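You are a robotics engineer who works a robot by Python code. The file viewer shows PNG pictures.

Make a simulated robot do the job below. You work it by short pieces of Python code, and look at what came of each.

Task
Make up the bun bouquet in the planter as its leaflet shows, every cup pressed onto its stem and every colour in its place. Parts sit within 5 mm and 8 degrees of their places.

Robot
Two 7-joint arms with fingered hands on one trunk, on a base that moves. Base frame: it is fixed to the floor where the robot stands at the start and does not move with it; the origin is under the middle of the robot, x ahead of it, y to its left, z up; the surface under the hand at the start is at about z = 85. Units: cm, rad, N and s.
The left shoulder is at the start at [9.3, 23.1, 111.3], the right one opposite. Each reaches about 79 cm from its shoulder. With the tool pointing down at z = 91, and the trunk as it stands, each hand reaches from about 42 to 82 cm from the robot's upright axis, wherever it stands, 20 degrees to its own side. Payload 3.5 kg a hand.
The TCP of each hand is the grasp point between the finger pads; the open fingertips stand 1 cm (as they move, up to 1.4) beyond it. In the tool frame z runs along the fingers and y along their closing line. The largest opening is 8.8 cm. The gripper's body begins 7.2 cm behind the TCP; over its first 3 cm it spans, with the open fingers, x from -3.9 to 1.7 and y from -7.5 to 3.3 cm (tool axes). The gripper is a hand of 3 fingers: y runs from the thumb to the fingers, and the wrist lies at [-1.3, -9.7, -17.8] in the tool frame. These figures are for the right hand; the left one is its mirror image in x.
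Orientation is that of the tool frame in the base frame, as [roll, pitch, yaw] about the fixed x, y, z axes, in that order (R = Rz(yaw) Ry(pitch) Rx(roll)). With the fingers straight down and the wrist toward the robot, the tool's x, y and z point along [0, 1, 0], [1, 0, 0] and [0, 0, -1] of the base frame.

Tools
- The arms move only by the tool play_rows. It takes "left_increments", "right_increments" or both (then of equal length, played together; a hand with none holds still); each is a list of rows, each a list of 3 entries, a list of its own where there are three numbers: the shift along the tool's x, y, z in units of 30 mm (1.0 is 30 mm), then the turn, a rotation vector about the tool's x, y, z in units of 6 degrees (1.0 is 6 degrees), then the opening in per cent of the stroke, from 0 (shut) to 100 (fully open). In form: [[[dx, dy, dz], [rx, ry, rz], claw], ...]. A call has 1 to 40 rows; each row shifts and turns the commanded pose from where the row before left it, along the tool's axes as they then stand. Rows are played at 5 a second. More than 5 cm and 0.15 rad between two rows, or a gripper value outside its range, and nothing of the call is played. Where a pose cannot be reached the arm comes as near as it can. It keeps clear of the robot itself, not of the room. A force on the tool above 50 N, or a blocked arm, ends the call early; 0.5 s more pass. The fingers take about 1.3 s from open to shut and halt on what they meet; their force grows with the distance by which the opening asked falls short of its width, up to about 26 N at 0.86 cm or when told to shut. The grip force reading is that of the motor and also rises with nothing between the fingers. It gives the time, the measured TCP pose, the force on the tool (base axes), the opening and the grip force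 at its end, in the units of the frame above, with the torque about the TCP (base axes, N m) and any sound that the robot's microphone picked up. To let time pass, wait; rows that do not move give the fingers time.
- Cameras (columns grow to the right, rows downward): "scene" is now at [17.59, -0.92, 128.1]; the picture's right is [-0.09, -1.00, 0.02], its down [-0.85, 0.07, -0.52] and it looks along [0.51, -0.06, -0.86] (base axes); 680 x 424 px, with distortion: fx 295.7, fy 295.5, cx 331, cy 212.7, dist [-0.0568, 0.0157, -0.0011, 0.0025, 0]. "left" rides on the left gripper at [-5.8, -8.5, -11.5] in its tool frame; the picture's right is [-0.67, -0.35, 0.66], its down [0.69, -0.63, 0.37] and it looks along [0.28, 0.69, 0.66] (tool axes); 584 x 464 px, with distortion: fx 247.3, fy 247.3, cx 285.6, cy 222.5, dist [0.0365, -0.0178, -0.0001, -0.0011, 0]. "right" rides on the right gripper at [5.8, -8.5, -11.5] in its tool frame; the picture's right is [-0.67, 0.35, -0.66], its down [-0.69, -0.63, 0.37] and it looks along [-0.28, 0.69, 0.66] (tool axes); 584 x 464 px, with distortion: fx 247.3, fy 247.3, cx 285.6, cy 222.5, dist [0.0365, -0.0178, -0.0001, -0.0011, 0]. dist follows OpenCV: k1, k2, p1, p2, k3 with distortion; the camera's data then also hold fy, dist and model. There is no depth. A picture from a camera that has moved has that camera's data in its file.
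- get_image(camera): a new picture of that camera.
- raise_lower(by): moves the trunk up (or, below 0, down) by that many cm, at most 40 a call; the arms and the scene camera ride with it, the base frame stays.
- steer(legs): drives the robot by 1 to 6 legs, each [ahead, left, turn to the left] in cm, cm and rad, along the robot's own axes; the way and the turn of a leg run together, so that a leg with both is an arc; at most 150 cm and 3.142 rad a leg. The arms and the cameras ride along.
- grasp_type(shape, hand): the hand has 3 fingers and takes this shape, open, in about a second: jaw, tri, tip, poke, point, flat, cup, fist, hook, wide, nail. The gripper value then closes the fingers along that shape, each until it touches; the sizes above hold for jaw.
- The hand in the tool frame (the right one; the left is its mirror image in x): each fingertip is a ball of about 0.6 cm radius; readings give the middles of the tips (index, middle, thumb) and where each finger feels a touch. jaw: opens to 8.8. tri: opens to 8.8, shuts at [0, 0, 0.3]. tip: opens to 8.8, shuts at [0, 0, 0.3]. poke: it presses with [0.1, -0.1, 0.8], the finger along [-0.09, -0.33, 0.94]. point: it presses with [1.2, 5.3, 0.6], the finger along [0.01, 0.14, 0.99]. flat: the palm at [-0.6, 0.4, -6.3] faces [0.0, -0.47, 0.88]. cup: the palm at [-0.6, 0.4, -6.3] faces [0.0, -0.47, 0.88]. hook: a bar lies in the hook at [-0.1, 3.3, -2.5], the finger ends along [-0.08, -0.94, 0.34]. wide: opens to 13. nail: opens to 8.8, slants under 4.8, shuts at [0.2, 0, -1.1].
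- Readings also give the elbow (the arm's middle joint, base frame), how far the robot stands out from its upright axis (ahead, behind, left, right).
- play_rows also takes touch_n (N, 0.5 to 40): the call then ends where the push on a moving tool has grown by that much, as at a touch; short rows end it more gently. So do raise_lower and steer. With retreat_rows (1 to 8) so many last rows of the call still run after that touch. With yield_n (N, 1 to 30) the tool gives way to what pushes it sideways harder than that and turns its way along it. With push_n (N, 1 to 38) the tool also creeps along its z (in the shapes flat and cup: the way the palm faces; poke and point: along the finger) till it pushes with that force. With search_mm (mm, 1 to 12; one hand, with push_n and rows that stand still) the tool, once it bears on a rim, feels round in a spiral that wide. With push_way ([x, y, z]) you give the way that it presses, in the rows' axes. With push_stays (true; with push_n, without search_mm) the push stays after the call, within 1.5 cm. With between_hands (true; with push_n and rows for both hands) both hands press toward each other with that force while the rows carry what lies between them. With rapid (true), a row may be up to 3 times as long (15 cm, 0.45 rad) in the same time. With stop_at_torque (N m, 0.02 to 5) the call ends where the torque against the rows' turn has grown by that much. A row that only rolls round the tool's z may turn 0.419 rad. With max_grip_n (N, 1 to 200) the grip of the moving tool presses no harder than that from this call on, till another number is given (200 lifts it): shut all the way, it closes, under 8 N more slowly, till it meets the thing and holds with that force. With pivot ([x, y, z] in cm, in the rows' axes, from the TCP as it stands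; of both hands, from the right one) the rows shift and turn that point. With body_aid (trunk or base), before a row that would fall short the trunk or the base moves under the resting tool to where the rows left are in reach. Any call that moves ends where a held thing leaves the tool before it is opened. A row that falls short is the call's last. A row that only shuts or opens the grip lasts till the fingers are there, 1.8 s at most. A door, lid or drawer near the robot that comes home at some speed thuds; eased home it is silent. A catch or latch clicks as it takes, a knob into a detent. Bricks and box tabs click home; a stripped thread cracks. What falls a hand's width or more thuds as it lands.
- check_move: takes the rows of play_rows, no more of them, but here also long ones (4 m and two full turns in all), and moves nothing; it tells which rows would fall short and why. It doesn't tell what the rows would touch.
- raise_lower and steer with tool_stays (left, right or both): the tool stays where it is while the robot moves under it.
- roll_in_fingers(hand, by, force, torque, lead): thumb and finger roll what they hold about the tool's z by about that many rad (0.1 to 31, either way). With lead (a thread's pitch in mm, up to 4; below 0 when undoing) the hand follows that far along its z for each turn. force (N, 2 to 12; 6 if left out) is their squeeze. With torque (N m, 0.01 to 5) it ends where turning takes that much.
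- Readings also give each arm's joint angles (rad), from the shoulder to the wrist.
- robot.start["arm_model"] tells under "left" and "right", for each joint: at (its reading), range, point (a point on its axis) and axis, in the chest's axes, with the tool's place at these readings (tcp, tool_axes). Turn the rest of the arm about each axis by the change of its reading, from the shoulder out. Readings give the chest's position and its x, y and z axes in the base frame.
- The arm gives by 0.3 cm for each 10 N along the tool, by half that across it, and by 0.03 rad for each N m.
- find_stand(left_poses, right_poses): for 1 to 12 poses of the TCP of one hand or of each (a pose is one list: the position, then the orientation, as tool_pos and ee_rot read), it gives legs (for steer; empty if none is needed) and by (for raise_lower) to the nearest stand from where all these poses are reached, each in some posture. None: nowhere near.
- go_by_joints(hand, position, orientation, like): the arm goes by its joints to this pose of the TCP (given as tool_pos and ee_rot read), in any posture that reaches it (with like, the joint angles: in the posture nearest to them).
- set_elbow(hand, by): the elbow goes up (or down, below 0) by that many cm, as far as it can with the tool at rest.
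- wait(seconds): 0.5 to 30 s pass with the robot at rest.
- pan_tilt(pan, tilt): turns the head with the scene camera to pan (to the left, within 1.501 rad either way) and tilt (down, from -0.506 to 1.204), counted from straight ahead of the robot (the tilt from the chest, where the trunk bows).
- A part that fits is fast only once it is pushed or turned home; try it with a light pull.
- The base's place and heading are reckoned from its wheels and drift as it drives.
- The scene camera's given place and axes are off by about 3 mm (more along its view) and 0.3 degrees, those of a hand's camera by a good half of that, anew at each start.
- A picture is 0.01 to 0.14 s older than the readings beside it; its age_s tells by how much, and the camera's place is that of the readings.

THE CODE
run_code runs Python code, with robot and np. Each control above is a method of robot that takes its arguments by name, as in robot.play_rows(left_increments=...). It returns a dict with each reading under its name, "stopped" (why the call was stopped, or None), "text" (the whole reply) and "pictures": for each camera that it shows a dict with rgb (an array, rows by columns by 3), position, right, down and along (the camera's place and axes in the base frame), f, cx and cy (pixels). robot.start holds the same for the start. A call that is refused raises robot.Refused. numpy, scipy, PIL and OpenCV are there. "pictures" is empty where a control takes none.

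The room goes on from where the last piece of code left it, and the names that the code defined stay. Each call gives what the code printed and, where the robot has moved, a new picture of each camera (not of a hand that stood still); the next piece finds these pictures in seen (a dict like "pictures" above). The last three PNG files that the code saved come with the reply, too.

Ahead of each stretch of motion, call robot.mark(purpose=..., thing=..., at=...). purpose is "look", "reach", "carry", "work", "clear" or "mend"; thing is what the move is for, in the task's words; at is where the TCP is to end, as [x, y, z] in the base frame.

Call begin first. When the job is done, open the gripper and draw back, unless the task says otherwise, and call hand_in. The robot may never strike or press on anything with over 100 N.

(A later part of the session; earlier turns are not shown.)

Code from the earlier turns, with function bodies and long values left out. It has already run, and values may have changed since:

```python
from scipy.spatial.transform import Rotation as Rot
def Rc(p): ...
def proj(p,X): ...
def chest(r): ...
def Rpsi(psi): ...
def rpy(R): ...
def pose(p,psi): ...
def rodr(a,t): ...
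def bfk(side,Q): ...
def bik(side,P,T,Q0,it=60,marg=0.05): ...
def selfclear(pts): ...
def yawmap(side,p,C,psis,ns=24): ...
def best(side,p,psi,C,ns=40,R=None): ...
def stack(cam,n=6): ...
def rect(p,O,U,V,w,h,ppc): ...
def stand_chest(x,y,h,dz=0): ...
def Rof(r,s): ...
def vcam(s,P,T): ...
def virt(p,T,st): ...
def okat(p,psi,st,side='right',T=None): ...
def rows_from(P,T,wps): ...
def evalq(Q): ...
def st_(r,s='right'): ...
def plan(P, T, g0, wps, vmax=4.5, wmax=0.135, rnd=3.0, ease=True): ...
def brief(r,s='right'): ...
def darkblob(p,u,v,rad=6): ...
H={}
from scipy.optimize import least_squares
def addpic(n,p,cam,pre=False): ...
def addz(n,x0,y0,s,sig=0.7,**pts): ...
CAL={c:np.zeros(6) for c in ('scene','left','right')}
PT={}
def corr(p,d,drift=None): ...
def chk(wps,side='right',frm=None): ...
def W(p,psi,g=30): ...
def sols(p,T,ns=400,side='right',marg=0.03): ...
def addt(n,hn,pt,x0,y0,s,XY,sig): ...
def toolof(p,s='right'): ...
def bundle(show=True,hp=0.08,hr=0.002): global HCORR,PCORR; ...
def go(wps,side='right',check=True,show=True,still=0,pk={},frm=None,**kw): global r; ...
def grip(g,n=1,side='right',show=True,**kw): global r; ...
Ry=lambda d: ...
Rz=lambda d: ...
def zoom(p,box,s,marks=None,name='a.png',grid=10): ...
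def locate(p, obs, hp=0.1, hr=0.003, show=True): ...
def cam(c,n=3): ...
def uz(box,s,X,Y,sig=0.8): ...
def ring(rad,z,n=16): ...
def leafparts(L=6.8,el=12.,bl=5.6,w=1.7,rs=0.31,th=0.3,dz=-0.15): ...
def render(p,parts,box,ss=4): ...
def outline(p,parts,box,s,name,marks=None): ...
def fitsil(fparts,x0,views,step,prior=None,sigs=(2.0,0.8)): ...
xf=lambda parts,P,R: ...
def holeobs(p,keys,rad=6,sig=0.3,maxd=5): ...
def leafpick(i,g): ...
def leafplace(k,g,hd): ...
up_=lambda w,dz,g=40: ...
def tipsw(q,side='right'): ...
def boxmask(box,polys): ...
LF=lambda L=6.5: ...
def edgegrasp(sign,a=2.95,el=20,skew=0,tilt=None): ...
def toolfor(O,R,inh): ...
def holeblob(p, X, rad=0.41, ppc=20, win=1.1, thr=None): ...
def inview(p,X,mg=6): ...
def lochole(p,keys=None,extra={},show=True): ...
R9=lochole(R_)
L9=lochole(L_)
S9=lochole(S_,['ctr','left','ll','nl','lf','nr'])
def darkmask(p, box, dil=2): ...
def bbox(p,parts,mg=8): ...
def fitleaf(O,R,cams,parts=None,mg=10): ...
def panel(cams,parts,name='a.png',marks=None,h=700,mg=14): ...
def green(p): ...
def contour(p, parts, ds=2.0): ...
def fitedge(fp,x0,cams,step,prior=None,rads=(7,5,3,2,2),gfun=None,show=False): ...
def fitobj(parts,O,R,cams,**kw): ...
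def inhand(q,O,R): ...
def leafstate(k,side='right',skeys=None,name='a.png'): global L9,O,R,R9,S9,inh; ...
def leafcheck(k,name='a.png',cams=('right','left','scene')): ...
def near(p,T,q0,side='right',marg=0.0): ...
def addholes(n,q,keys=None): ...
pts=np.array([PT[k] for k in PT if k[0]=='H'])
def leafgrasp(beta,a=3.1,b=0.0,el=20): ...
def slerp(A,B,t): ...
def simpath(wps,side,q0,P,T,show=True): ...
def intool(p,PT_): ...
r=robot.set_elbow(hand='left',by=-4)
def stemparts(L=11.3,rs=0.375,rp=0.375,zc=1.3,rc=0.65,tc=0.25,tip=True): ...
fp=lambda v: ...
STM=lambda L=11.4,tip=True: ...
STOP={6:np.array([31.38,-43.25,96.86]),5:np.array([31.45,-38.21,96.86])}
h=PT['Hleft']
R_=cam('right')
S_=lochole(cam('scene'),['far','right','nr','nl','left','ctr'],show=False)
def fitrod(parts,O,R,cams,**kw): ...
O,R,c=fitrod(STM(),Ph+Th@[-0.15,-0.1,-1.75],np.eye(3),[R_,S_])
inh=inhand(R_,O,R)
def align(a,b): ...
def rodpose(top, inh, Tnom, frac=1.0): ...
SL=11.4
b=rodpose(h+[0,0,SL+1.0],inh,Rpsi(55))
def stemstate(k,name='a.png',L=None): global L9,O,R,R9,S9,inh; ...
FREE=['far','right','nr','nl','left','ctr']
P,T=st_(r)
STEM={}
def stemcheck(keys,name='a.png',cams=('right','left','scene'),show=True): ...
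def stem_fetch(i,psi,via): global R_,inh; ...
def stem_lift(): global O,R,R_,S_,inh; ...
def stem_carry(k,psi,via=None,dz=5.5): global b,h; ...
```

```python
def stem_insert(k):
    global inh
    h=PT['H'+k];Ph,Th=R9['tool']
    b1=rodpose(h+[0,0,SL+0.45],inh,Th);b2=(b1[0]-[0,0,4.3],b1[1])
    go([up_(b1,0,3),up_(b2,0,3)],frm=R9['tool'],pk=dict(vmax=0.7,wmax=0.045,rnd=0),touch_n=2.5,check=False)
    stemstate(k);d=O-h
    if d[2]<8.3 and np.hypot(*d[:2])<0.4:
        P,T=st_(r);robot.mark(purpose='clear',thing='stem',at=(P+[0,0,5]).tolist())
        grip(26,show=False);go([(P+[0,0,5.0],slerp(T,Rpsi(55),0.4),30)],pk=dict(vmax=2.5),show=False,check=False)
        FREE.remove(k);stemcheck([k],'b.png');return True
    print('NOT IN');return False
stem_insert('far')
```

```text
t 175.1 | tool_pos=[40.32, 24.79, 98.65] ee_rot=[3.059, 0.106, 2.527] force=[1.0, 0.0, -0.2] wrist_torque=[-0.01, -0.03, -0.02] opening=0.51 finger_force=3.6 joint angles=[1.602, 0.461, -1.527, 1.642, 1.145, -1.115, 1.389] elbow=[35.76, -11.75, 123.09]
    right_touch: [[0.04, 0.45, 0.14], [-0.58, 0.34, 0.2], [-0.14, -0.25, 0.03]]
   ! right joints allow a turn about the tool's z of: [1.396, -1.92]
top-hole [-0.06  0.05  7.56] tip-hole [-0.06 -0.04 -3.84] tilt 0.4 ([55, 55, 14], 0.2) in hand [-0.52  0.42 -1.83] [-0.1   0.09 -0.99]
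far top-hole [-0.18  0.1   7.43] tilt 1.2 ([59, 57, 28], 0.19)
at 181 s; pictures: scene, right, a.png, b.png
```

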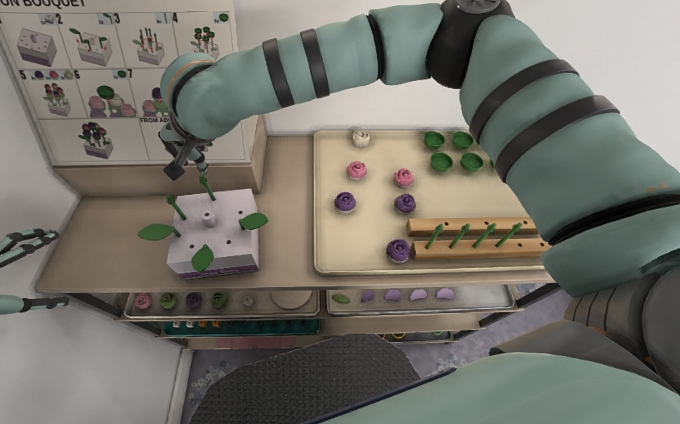

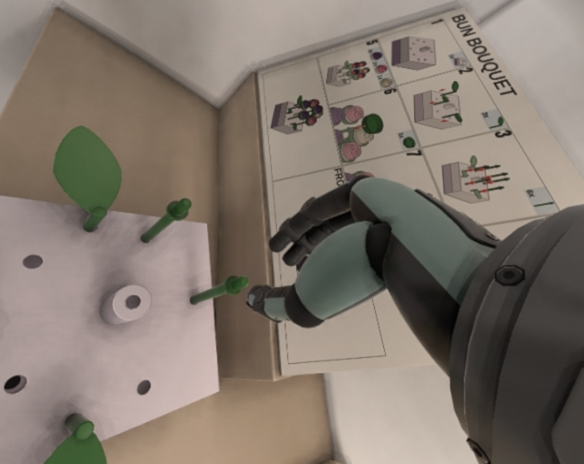

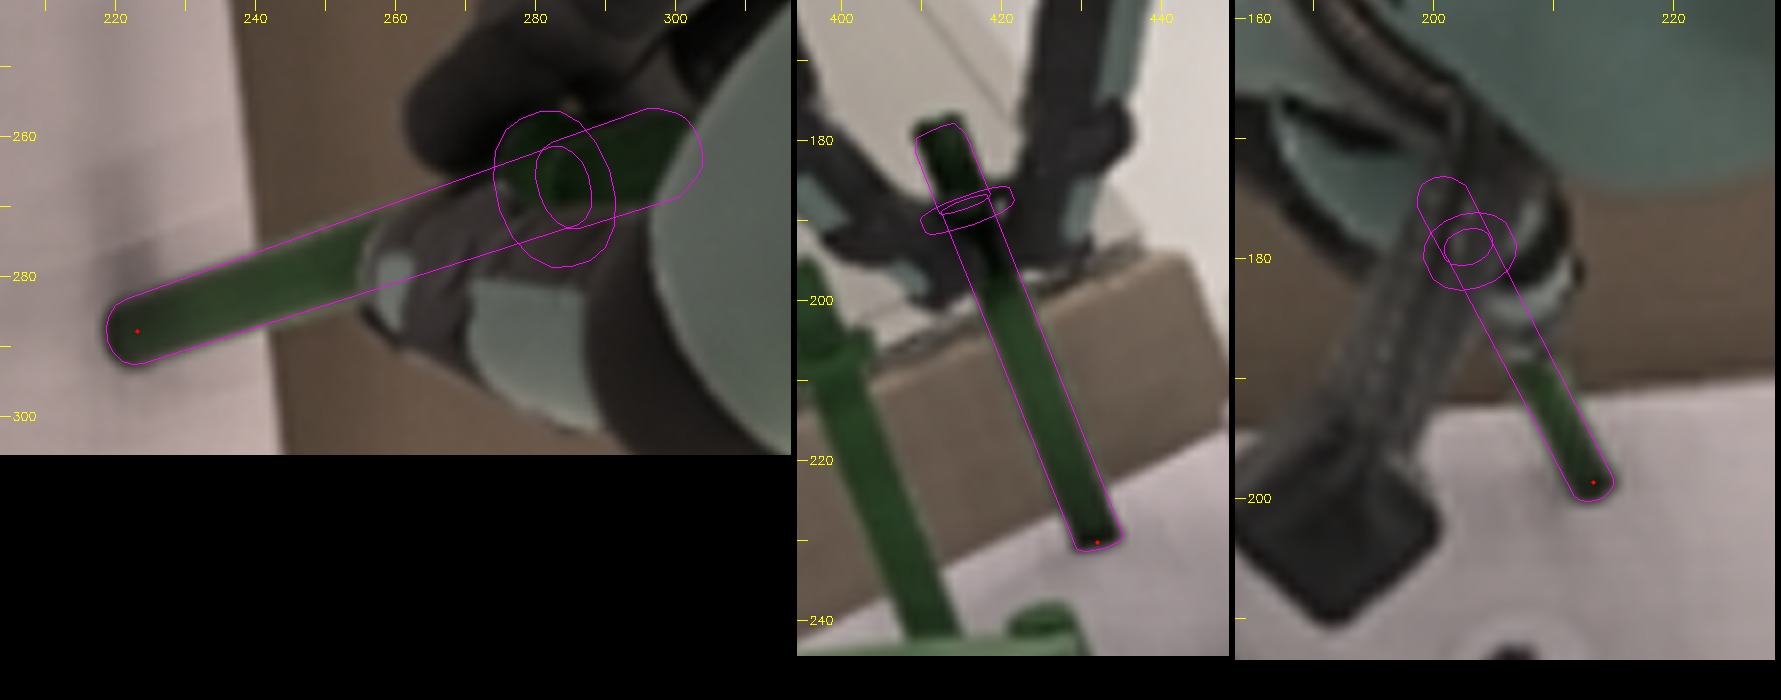

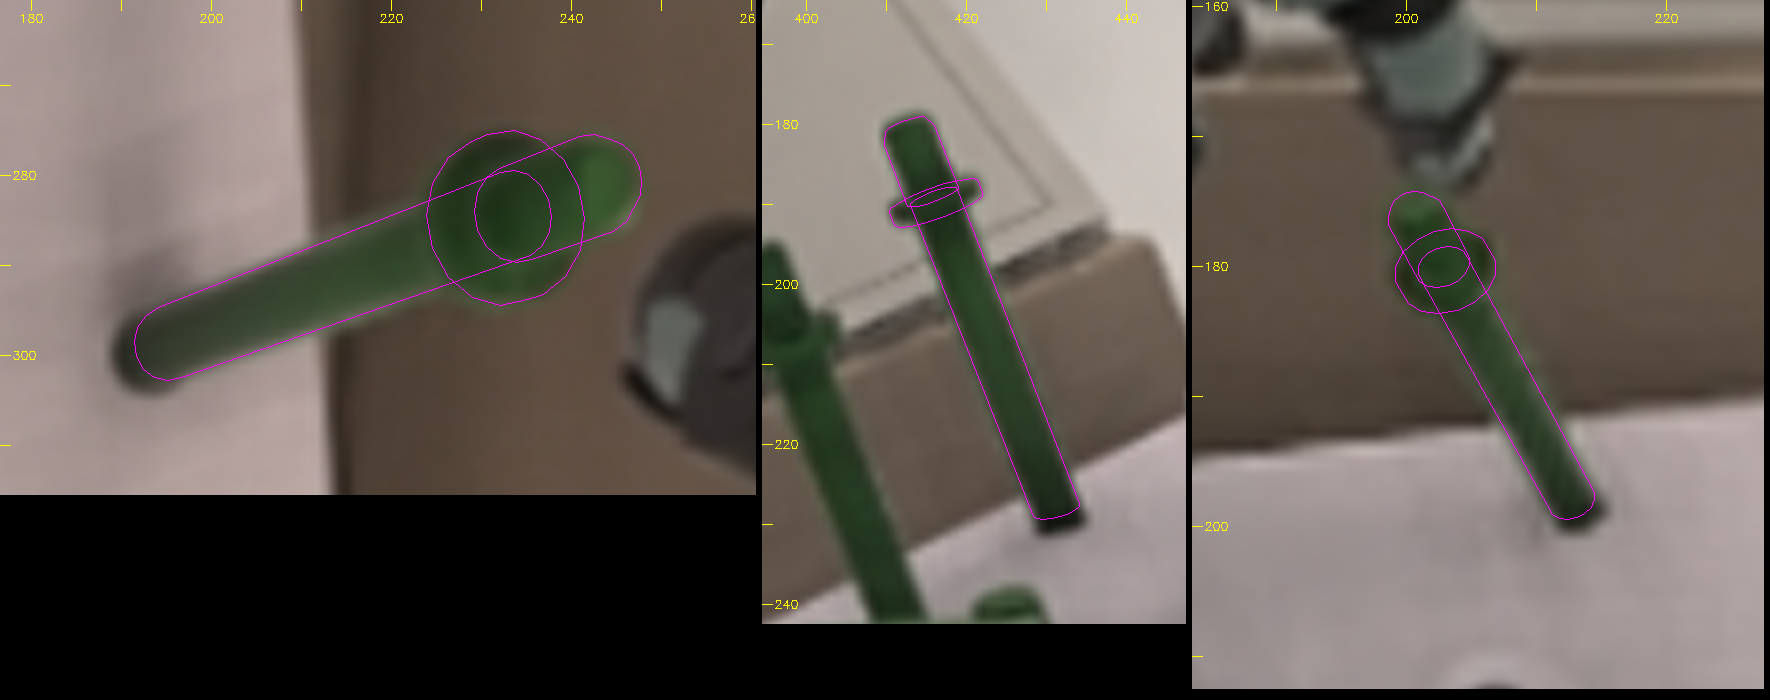

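```python
L_=lochole(cam('left',4),FREE)
D0={'scene':np.array([0.012,0.022,-0.01,*np.radians([-0.05,0.03,-0.065])]),'left':np.zeros(6),'right':np.zeros(6)}
Rr=Rc(corr(L_['raw'],CAL['left']));D0['left']=np.concatenate([Rr.T@(L_['position']-corr(L_['raw'],CAL['left'])['position']),Rot.from_matrix(Rr.T@Rc(L_)).as_rotvec()])
def locate(p,obs,hp=0.1,hr=0.003,show=True):
    c=p['cam'];d=D0[c].copy();X=[]
    if c!='right': hp,hr=0.05,0.0012
    if obs:
        X=np.array([PT[k] if isinstance(k,str) else k for k in obs]);o=np.array(list(obs.values()),float)
        f=lambda d:np.concatenate([((np.atleast_2d(proj(corr(p,CAL[c]+d),X))-o[:,:2])/o[:,2:]).ravel(),(d-D0[c])/np.array([hp]*3+[hr]*3)])
        d=least_squares(f,d,loss='soft_l1',f_scale=2,x_scale=np.array([.1]*3+[.003]*3)).x
    q=corr(p,CAL[c]+d);q['raw']=p;q['tool']=toolof(corr(p,d),c) if c!='scene' else None;q['n']=len(X)
    if show: print('locate',c,len(X),'d',d[:3],np.degrees(d[3:]))
    return q
def lochole(p,keys=None,extra={},show=True):
    o={};p=locate(p['raw'],{},show=False)
    for k in (H if keys is None else keys):
        X=PT['H'+k]
        if inview(p,X):
            uv=holeblob(p,X,win=0.95 if k=='ctr' else 1.1 if p['raw']['cam']!='left' else 1.3)
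            if uv is not None: o['H'+k]=(*uv,max(0.2,0.025*p['f']/np.linalg.norm(X-p['position'])))
    o.update(extra)
    return locate(p['raw'],o,show=show)
stem_fetch(4,62,[W((40,12,107),55,30),W((37,-18,105),60,30)])
robot.mark(purpose='carry',thing='stem',at=[30.15,27.0,98.6])
stem_lift()
assert r['stopped'] is None and abs(inh[0][2]+1.8)<0.5
stem_carry('nl',60,[37,-2,109.5],6.0);print(R9['n'],L9['n'],S9['n'])
```

```text
['Hright', 'Hnl']
locate left 2 d [ 0.   -0.02  0.01] [0.   0.02 0.02] res max 0.04 tool [ 22.37  42.2  101.51]
t 188.4 | tool_pos=[31.21, -33.13, 97.81] ee_rot=[3.141, -0.004, 2.653] force=[0.7, 0.0, -0.3] wrist_torque=[0.04, -0.01, 0.0] opening=2.73 finger_force=0.0 joint angles=[1.452, 2.274, -2.035, 2.145, 2.599, -0.709, -1.162] elbow=[4.52, -46.83, 132.03]
   ! right joints allow a turn about the tool's z of: [0.524, -3.84]
stem seen off by [-0.09 -0.01] ([55], 0.4)
t 191.6 | tool_pos=[31.28, -33.14, 95.22] ee_rot=[3.141, -0.004, 2.653] force=[0.0, 0.4, -0.2] wrist_torque=[-0.02, -0.01, 0.01] opening=0.92 finger_force=3.4 joint angles=[1.477, 2.206, -2.145, 2.114, 2.62, -0.616, -1.272] elbow=[6.7, -47.36, 131.51]
    right_touch: [[0.23, 0.66, -0.29], -, [-0.13, -0.35, -0.32]]
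   ! right joints allow a turn about the tool's z of: [0.524, -3.84]
   tips [[0.55, 0.85, 0.17], [-1.0, 0.87, 0.28], [0.01, -0.84, 0.24]]
t 193.3 | tool_pos=[31.33, -33.21, 99.25] ee_rot=[3.141, -0.003, 2.655] force=[-0.5, 0.1, 0.0] wrist_torque=[0.0, 0.0, 0.02] opening=0.69 finger_force=2.8 joint angles=[1.436, 2.299, -1.974, 2.155, 2.602, -0.756, -1.114] elbow=[4.14, -46.95, 132.18]
    right_touch: [[0.12, 0.6, -0.09], [-0.68, 0.59, 0.0], [-0.04, -0.2, -0.08]]
   ! right joints allow a turn about the tool's z of: [0.524, -3.84]
in hand [-0.55  0.42 -1.85] [-0.11  0.07 -0.99] ([79, 40], 0.3)
t 200.9 | tool_pos=[29.82, 27.11, 103.71] ee_rot=[3.069, 0.107, 2.617] force=[-0.2, 0.3, -0.8] wrist_torque=[0.03, 0.02, 0.02] opening=0.54 finger_force=3.6 joint angles=[1.761, 0.379, -1.477, 1.852, 1.283, -1.325, 1.613] elbow=[34.68, -7.8, 127.12]
    right_touch: [[0.13, 0.37, 0.09], [-0.67, 0.51, 0.18], [-0.11, -0.32, -0.03]]
   ! right joints allow a turn about the tool's z of: [1.222, -2.443]
top-hole [ 0.16  0.19 12.72] tip-hole [-0.1   0.29  1.32] tilt 1.4 ([69, 118, 21], 0.15) in hand [-0.67  0.45 -1.93] [-0.13  0.07 -0.99]
4 3 4
at 202 s; pictures: scene, right, a.png
```

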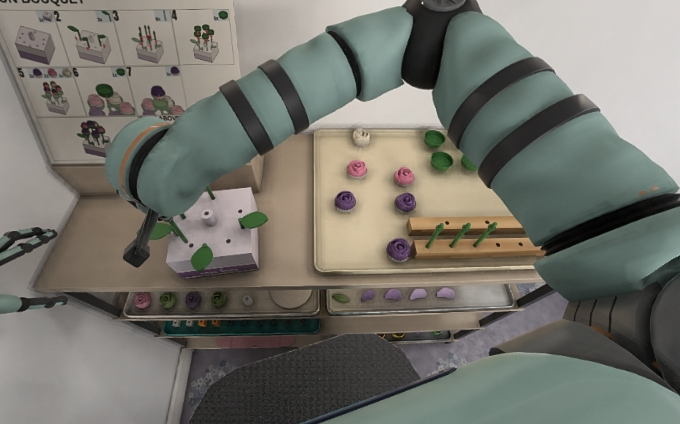

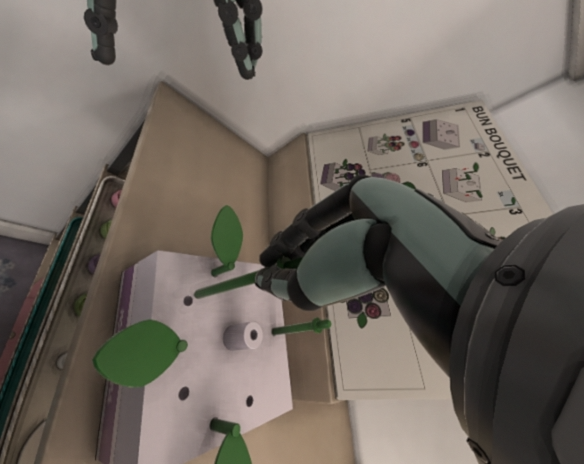

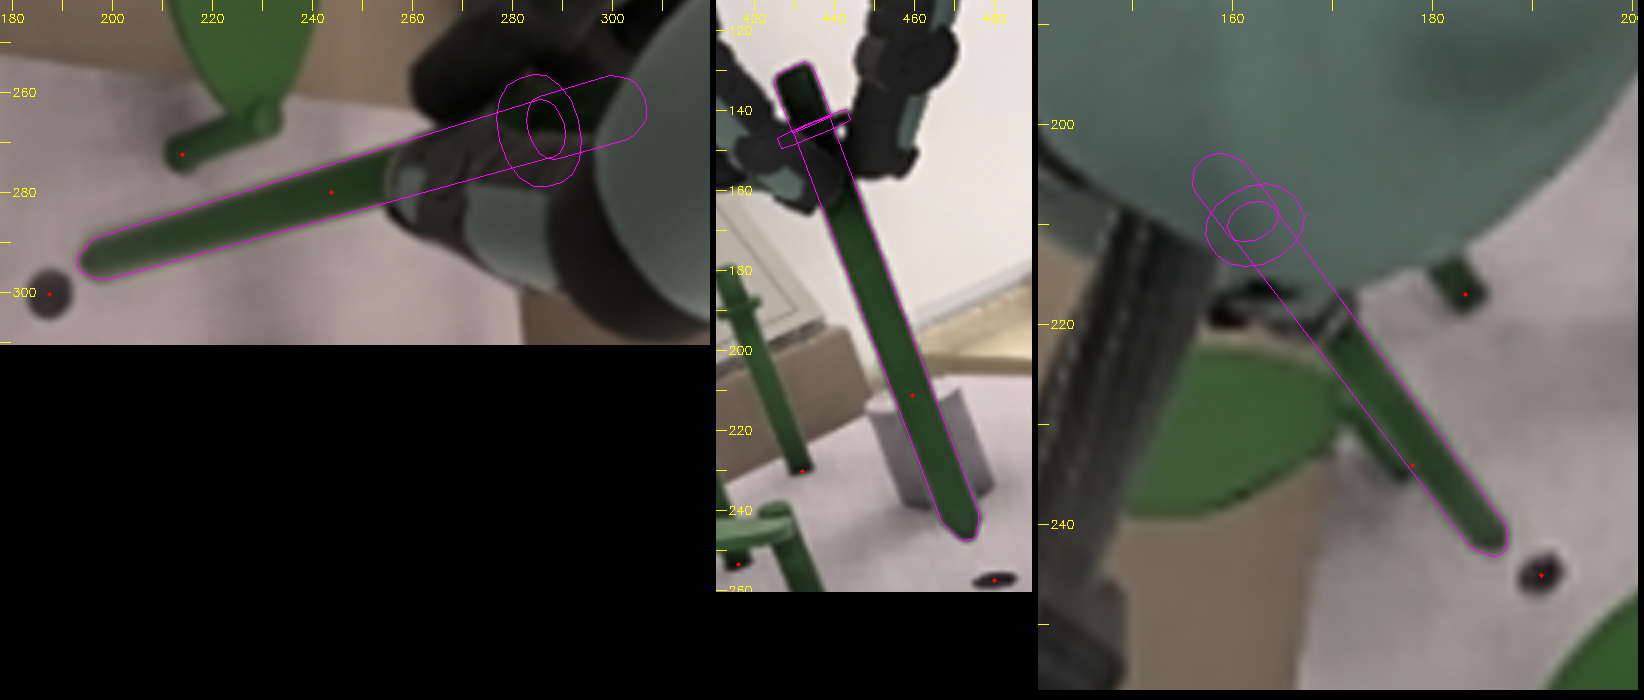

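```python
stem_insert('nl')
```

```text
t 207.2 | tool_pos=[29.75, 26.77, 98.35] ee_rot=[3.071, 0.127, 2.618] force=[1.3, 0.0, 0.9] wrist_torque=[0.01, 0.03, -0.01] opening=0.22 finger_force=0.9 joint angles=[1.663, 0.33, -1.548, 1.833, 1.136, -1.321, 1.655] elbow=[34.45, -7.51, 123.29]
    right_touch: [-, [-0.65, 0.3, 0.27], [-0.22, -0.24, 0.24]]
   ! right joints allow a turn about the tool's z of: [1.047, -2.443]
top-hole [ 0.18 -0.46  7.53] tip-hole [-0.87  0.36 -3.79] tilt 6.7 ([43, 65, 0], 0.16) in hand [-0.99  0.32 -2.02] [-0.24  0.05 -0.97]
NOT IN
at 209 s; pictures: scene, right, a.png
```

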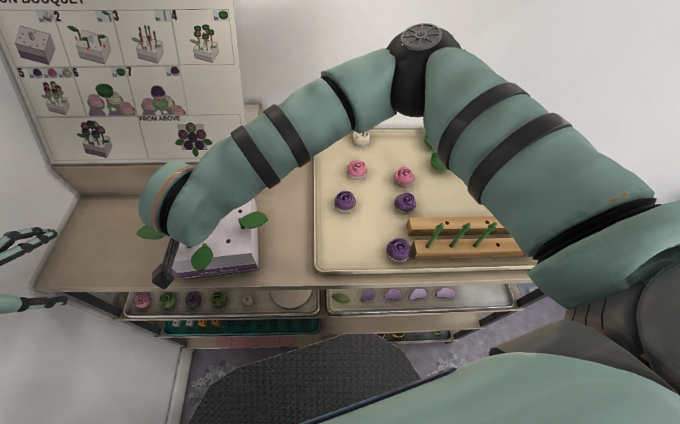

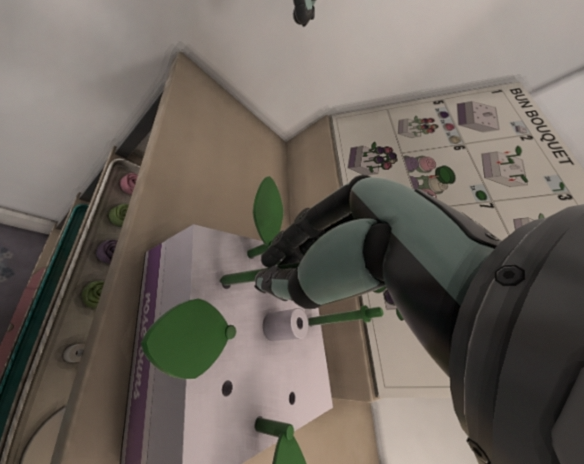

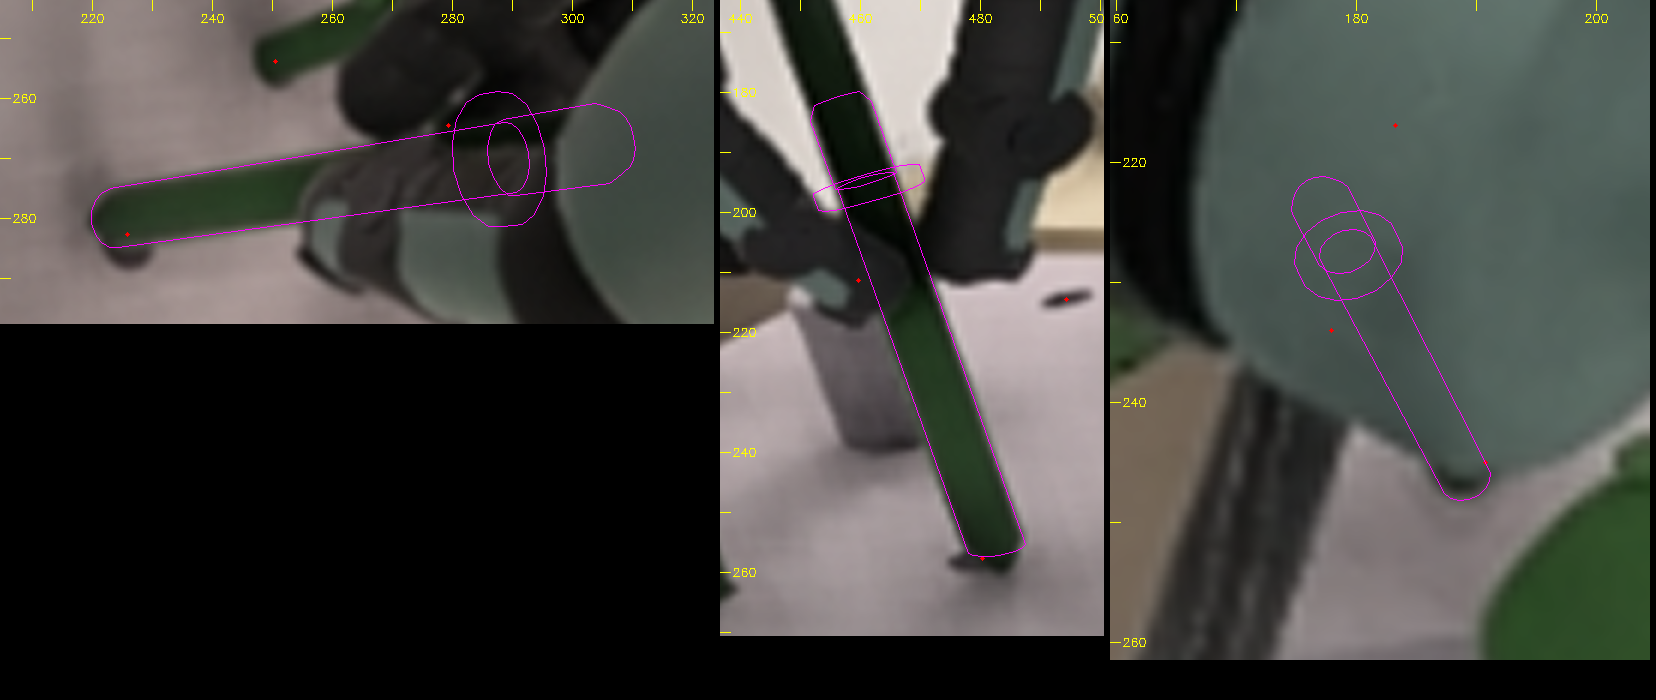

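```python
print(r['right_fingertips'],r['right_touch'])
R9=lochole(cam('right'),['right','nr','ctr']);L9=lochole(cam('left'),['right','nr']);h=PT['Hnl']
ax=R[:,2];O,R,c=fitrod(STM(),h+[-0.4,0.05,0]+SL*ax,R,[R9,L9],rads=(5,3,2,2));inh=inhand(R9,O,R)
print('top',O-h,'tip',O-SL*R[:,2]-h,'tilt',np.degrees(np.arccos(R[2,2])),c,'in hand top',inh[0],'axis',inh[1][:,2],'at tips',inh[0]+inh[1][:,2]*(0.3-inh[0][2])/inh[1][2,2])
outline(R9,xf(STM(),O,R),(205,235,345,305),9,'a.png',[(pts,(255,0,0)),(tipsw(R9),(0,255,255))]);outline(L9,xf(STM(),O,R),(390,80,540,275),6,'b.png',[(pts,(255,0,0)),(tipsw(R9),(0,255,255))])
```

```text
[[0.56, 0.62, 0.28], [-0.94, 0.79, 0.41], [0.03, -0.81, 0.25]] [None, [-0.65, 0.3, 0.27], [-0.22, -0.24, 0.24]]
locate right 3 d [-0.09 -0.07 -0.01] [ 0.09 -0.02  0.04]
locate left 1 d [ 0.   -0.02  0.01] [0.   0.02 0.02]
top [ 0.54 -0.76 11.36] tip [-0.51  0.08  0.04] tilt 6.752551578825096 ([42, 120], 0.23) in hand top [-1.93  0.5  -5.76] axis [-0.24  0.05 -0.97] at tips [-0.4   0.19  0.3 ]
at 212 s; pictures: a.png, b.png
```

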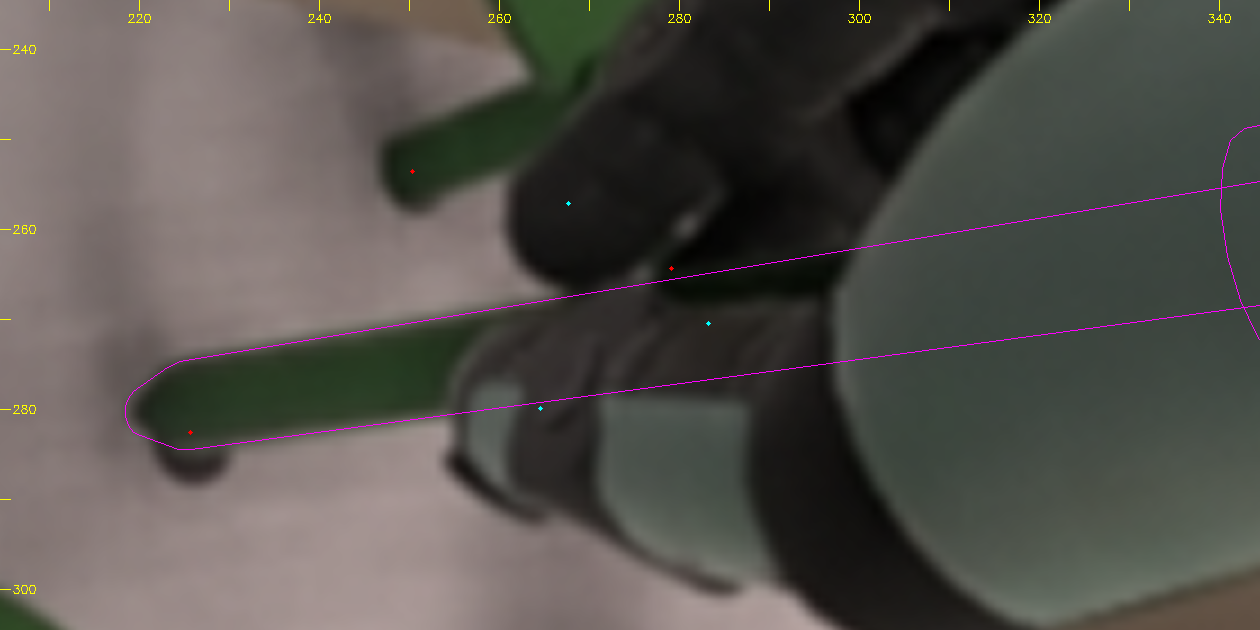

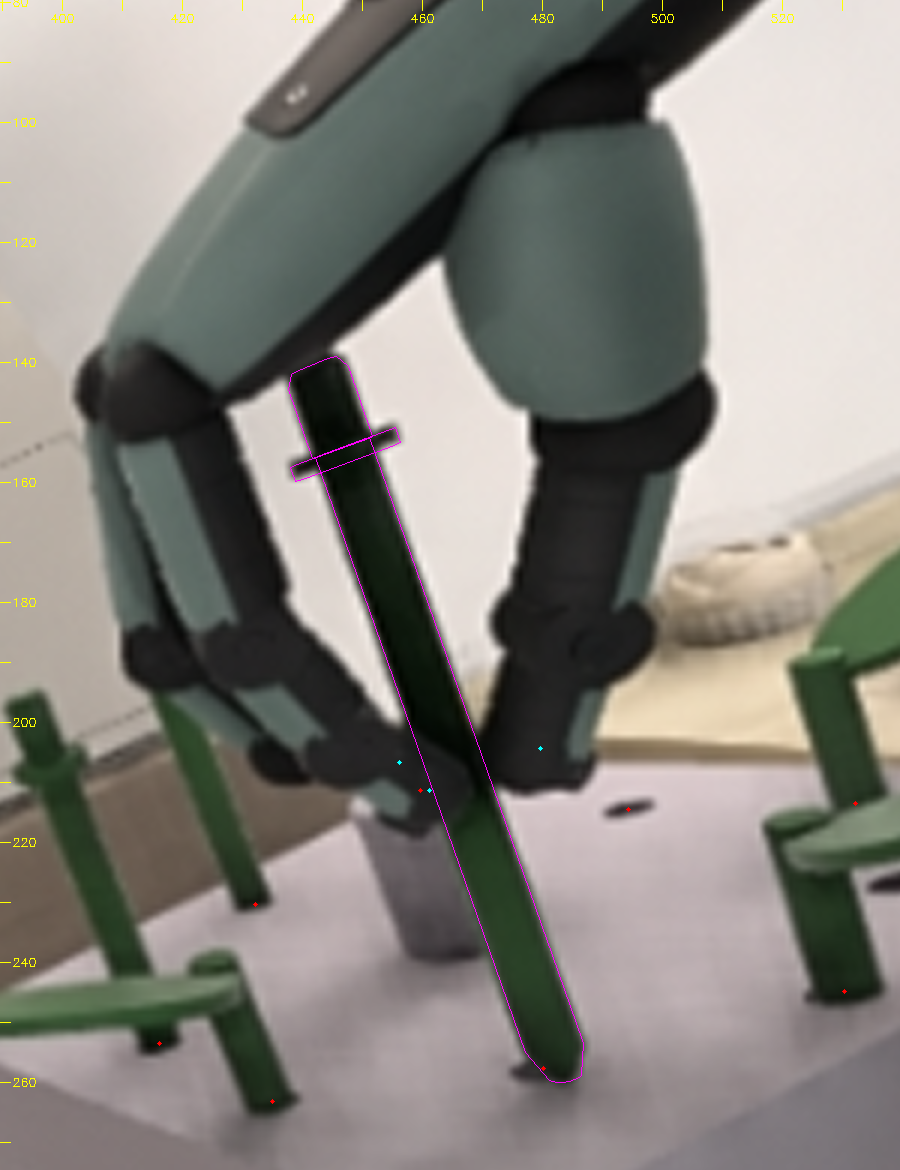

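```python
robot.mark(purpose='mend',thing='stem',at=[29.9,27.0,96.8])
Ph,Th=R9['tool'];b1=rodpose(h+[0,0,SL+0.4],inh,Th,0.8)
tipt=inh[0]-SL*inh[1][:,2];b1=(h+[0,0,0.4]-b1[1]@tipt,b1[1])
go([(Ph+[0,0,0.55],Th,3),up_(b1,0.05,3)],frm=R9['tool'],pk=dict(vmax=0.5,wmax=0.04,rnd=0),still=1)
stemstate('nl')
```

```text
t 213.4 | tool_pos=[29.8, 27.04, 98.92] ee_rot=[3.082, 0.222, 2.616] force=[-1.0, -0.3, -0.5] wrist_torque=[-0.01, 0.01, -0.02] opening=0.22 finger_force=0.0 joint angles=[1.714, 0.279, -1.567, 1.806, 1.182, -1.405, 1.672] elbow=[33.65, -6.06, 124.48]
    right_touch: [-, [-0.61, 0.36, 0.33], [-0.21, -0.31, 0.31]]
   ! right joints allow a turn about the tool's z of: [1.047, -2.269]
top-hole [-0.98  0.39 11.75] tip-hole [0.3  0.13 0.42] tilt 6.6 ([41, 115, 0], 0.28) in hand [-0.73  0.39 -5.9 ] [-0.11  0.02 -0.99]
at 215 s; pictures: scene, right, a.png
```

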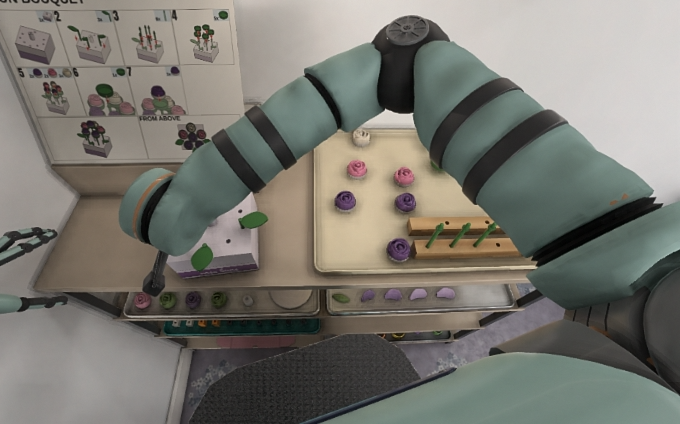

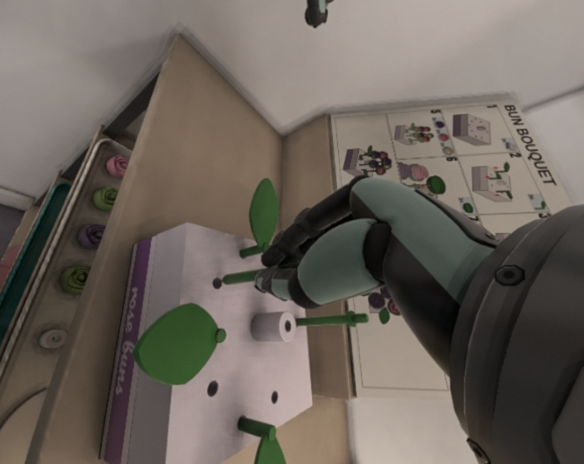

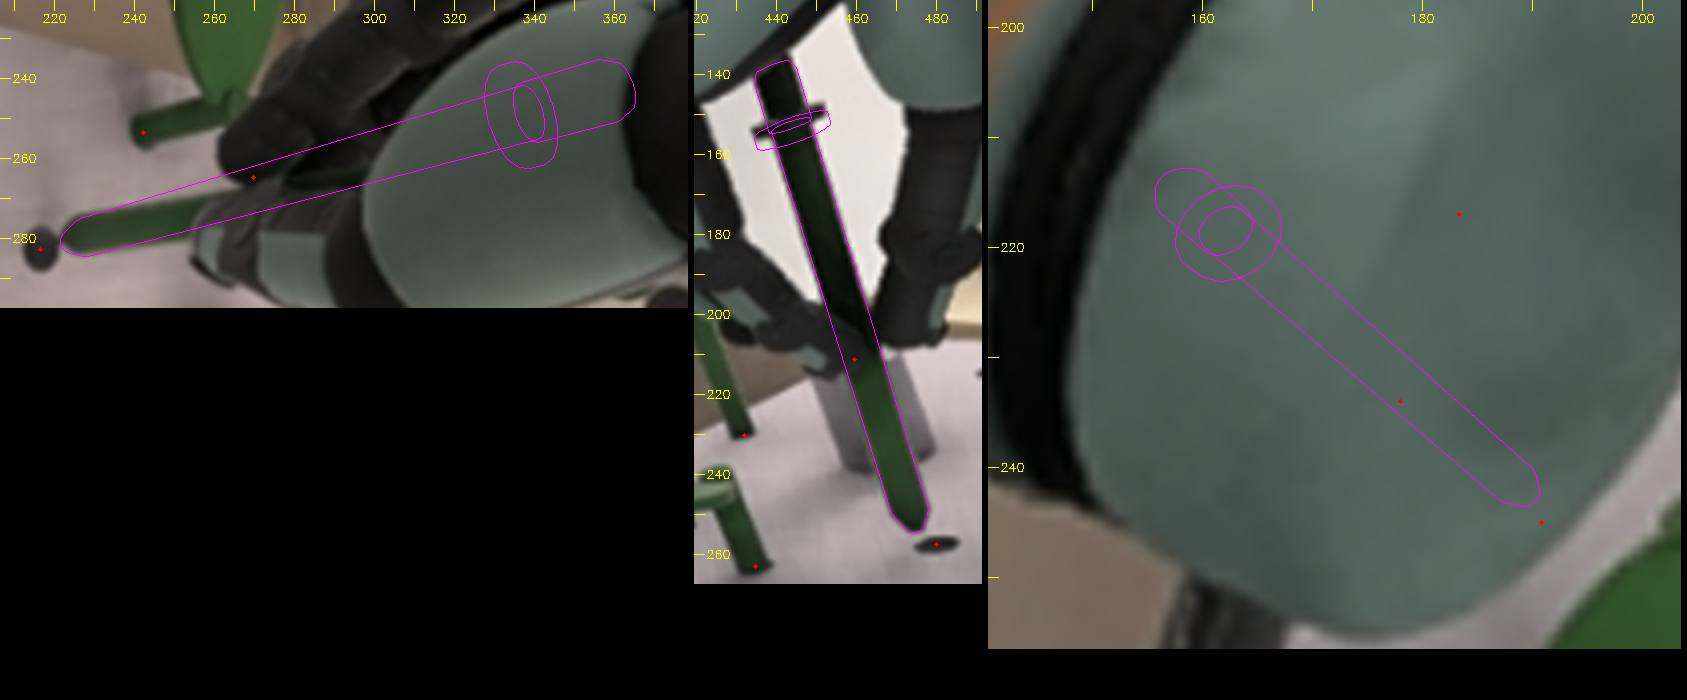

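```python
Ph,Th=R9['tool'];ax0=np.array([-0.243,0.051,-0.969]);inh0=(np.array([-1.93,0.5,-5.76]),align(np.array([0,0,1.]),ax0/np.linalg.norm(ax0)))
O,R,c=fitrod(STM(),Ph+Th@inh0[0],Th@inh0[1],[R9,L9],rads=(3,2,2,2));inh=inhand(R9,O,R);print(R9['n'],L9['n'])
print('top',O-h,'tip',O-SL*R[:,2]-h,'tilt',np.degrees(np.arccos(R[2,2])),c,'in hand top',inh[0],'axis',inh[1][:,2])
outline(R9,xf(STM(),O,R),(205,255,285,305),12,'a.png',[(pts,(255,0,0))]);outline(L9,xf(STM(),O,R),(420,120,510,270),7,'b.png',[(pts,(255,0,0))])
```

```text
3 3
top [-0.16 -0.15 11.86] tip [0.19 0.2  0.47] tilt 2.4970318556542006 ([40, 117], 0.23) in hand top [-1.71  0.33 -5.79] axis [-0.21  0.02 -0.98]
at 215 s; pictures: a.png, b.png
```

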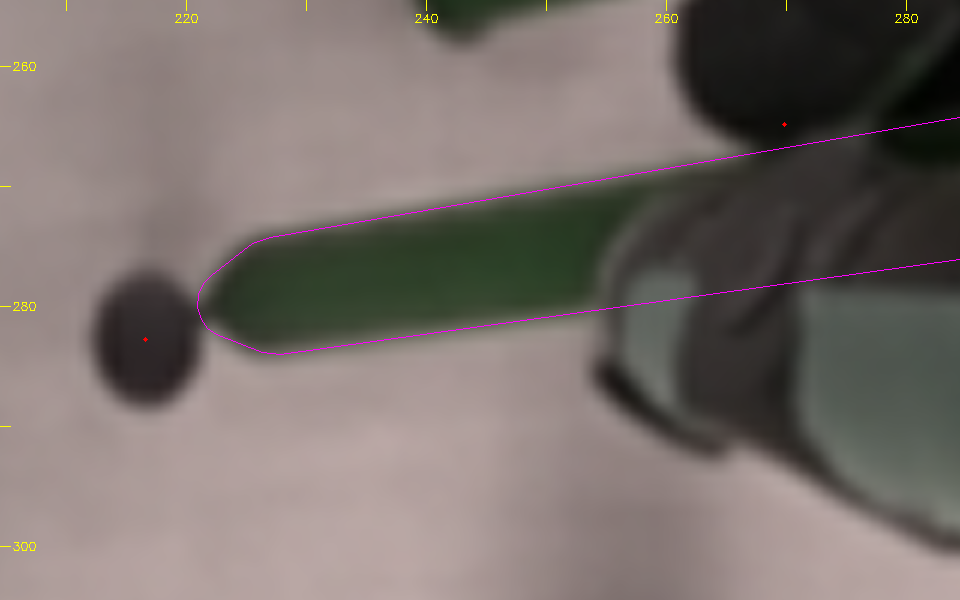

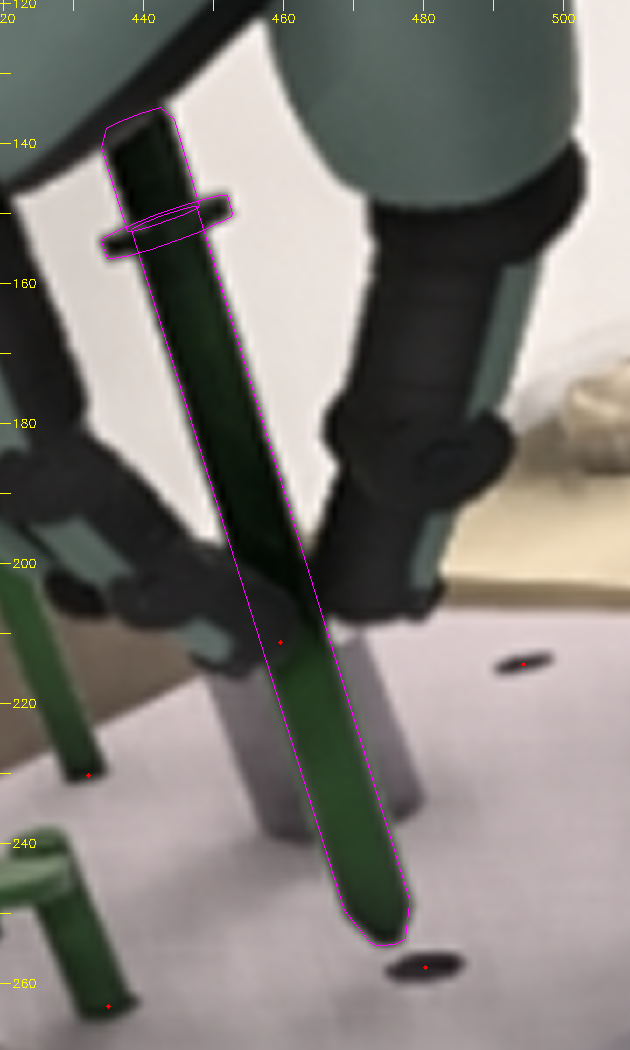

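```python
def stemstate(k,name='a.png',rads=(6,4,3,2,2)):
    global R9,L9,S9,O,R,inh
    R9=lochole(cam('right'),FREE,show=False);L9=lochole(cam('left'),FREE,show=False);S9=lochole(cam('scene'),FREE,show=False)
    Ph,Th=R9['tool'];h=PT['H'+k];Op=Ph+Th@inh[0];Lv=min(SL,Op[2]-h[2]-0.2) if Op[2]-h[2]<SL-0.3 else None
    parts=STM(SL) if Lv is None else STM(Lv,False);cams=[R9,L9,S9]
    O,R,c=fitrod(parts,Op,Th@inh[1],cams,rads=rads);inh=inhand(R9,O,R)
    print('top-hole',O-h,'tip-hole',O-SL*R[:,2]-h,'tilt %.1f'%np.degrees(np.arccos(R[2,2])),c,'marks',R9['n'],L9['n'],S9['n'],'in hand',inh[0],inh[1][:,2])
    panel(cams,xf(parts,O,R),name,marks=[(pts,(255,0,0))])
d=O-SL*R[:,2]-h;Ph,Th=R9['tool']
go([(Ph-[d[0],d[1],0.2],Th,3)],frm=R9['tool'],pk=dict(vmax=0.5),still=1,check=False)
stemstate('nl',rads=(3,2,2))
```

```text
t 217.5 | tool_pos=[29.61, 26.8, 98.46] ee_rot=[3.081, 0.223, 2.616] force=[0.4, 0.0, -0.8] wrist_torque=[0.01, -0.01, -0.03] opening=0.22 finger_force=0.1 joint angles=[1.709, 0.281, -1.571, 1.817, 1.173, -1.41, 1.682] elbow=[33.84, -5.9, 124.17]
    right_touch: [-, [-0.62, 0.38, 0.34], [-0.22, -0.29, 0.32]]
   ! right joints allow a turn about the tool's z of: [1.047, -2.443]
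top-hole [-0.21 -0.46 11.57] tip-hole [ 0.03 -0.06  0.18] tilt 2.3 ([37, 114, 0], 0.21) marks 3 2 2 in hand [-1.78  0.27 -5.86] [-0.22  0.02 -0.98]
at 219 s; pictures: scene, a.png
```

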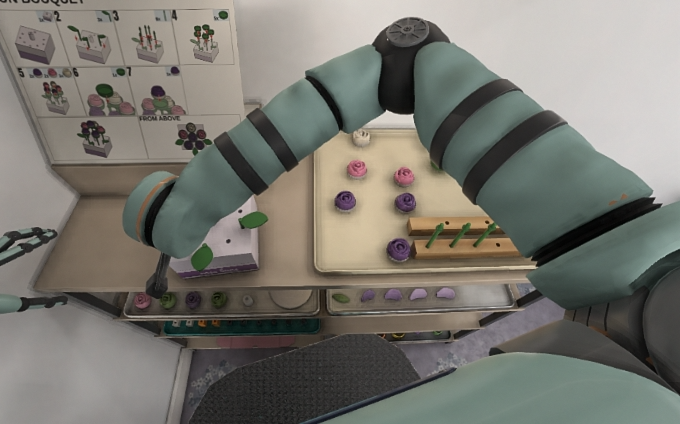

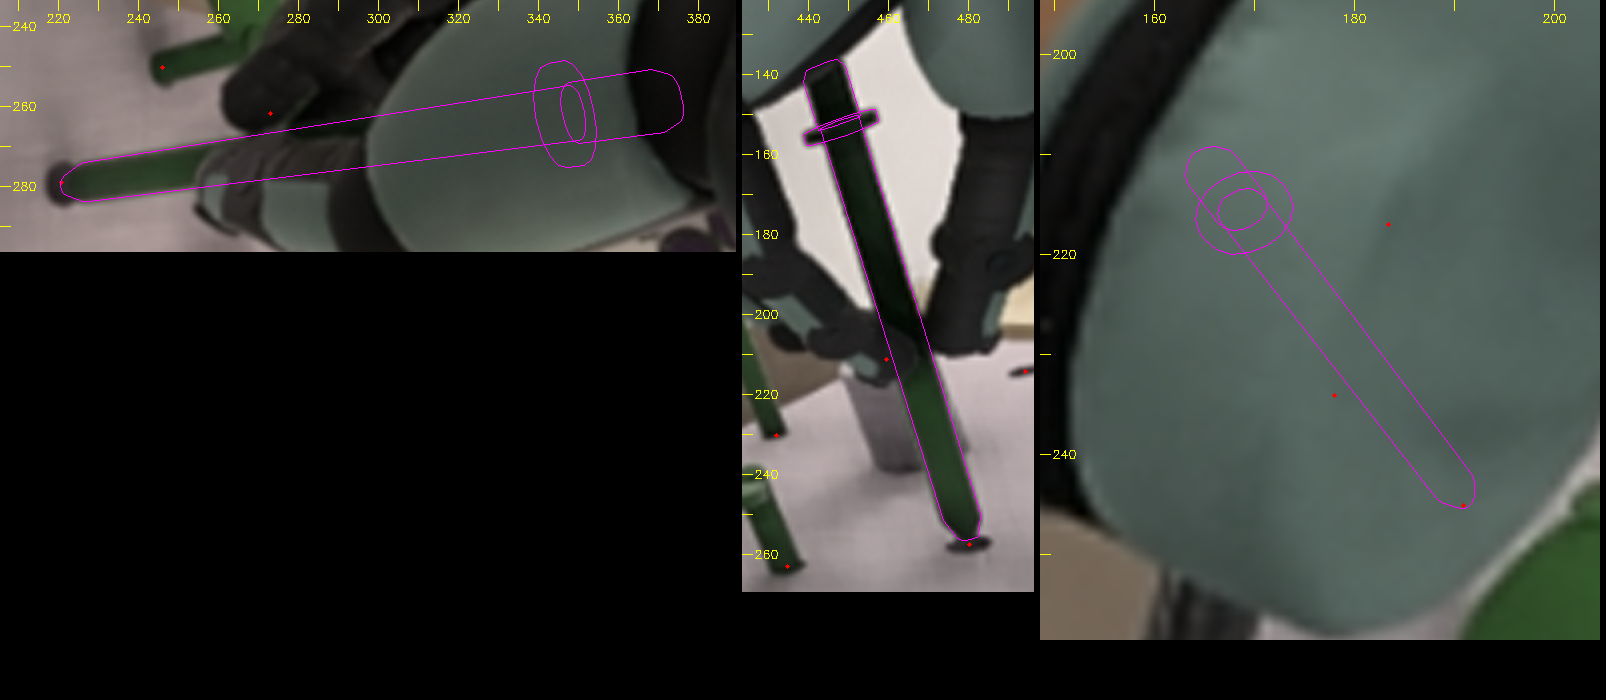

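```python
P,T=st_(r)
go([(P+[0,0.02,-0.6],T,3),(P+[0.06,0.2,-1.45],T,3)],pk=dict(vmax=0.45,rnd=0),still=1,check=False)
stemstate('nl',rads=(3,2,2))
```

```text
t 222.5 | tool_pos=[29.7, 26.85, 97.05] ee_rot=[3.082, 0.22, 2.617] force=[-0.3, 0.1, -0.4] wrist_torque=[0.0, 0.01, -0.01] opening=0.22 finger_force=0.2 joint angles=[1.681, 0.265, -1.59, 1.798, 1.136, -1.4, 1.682] elbow=[34.05, -5.75, 123.39]
    right_touch: [-, [-0.55, 0.44, 0.29], [-0.22, -0.31, 0.21]]
   ! right joints allow a turn about the tool's z of: [1.047, -2.269]
top-hole [-0.04 -0.36  9.97] tip-hole [ 0.03  0.08 -1.42] tilt 2.3 ([31, 101, 0], 0.25) marks 3 0 1 in hand [-1.88  0.33 -5.57] [-0.23  0.02 -0.97]
at 224 s; pictures: scene, right, a.png
```

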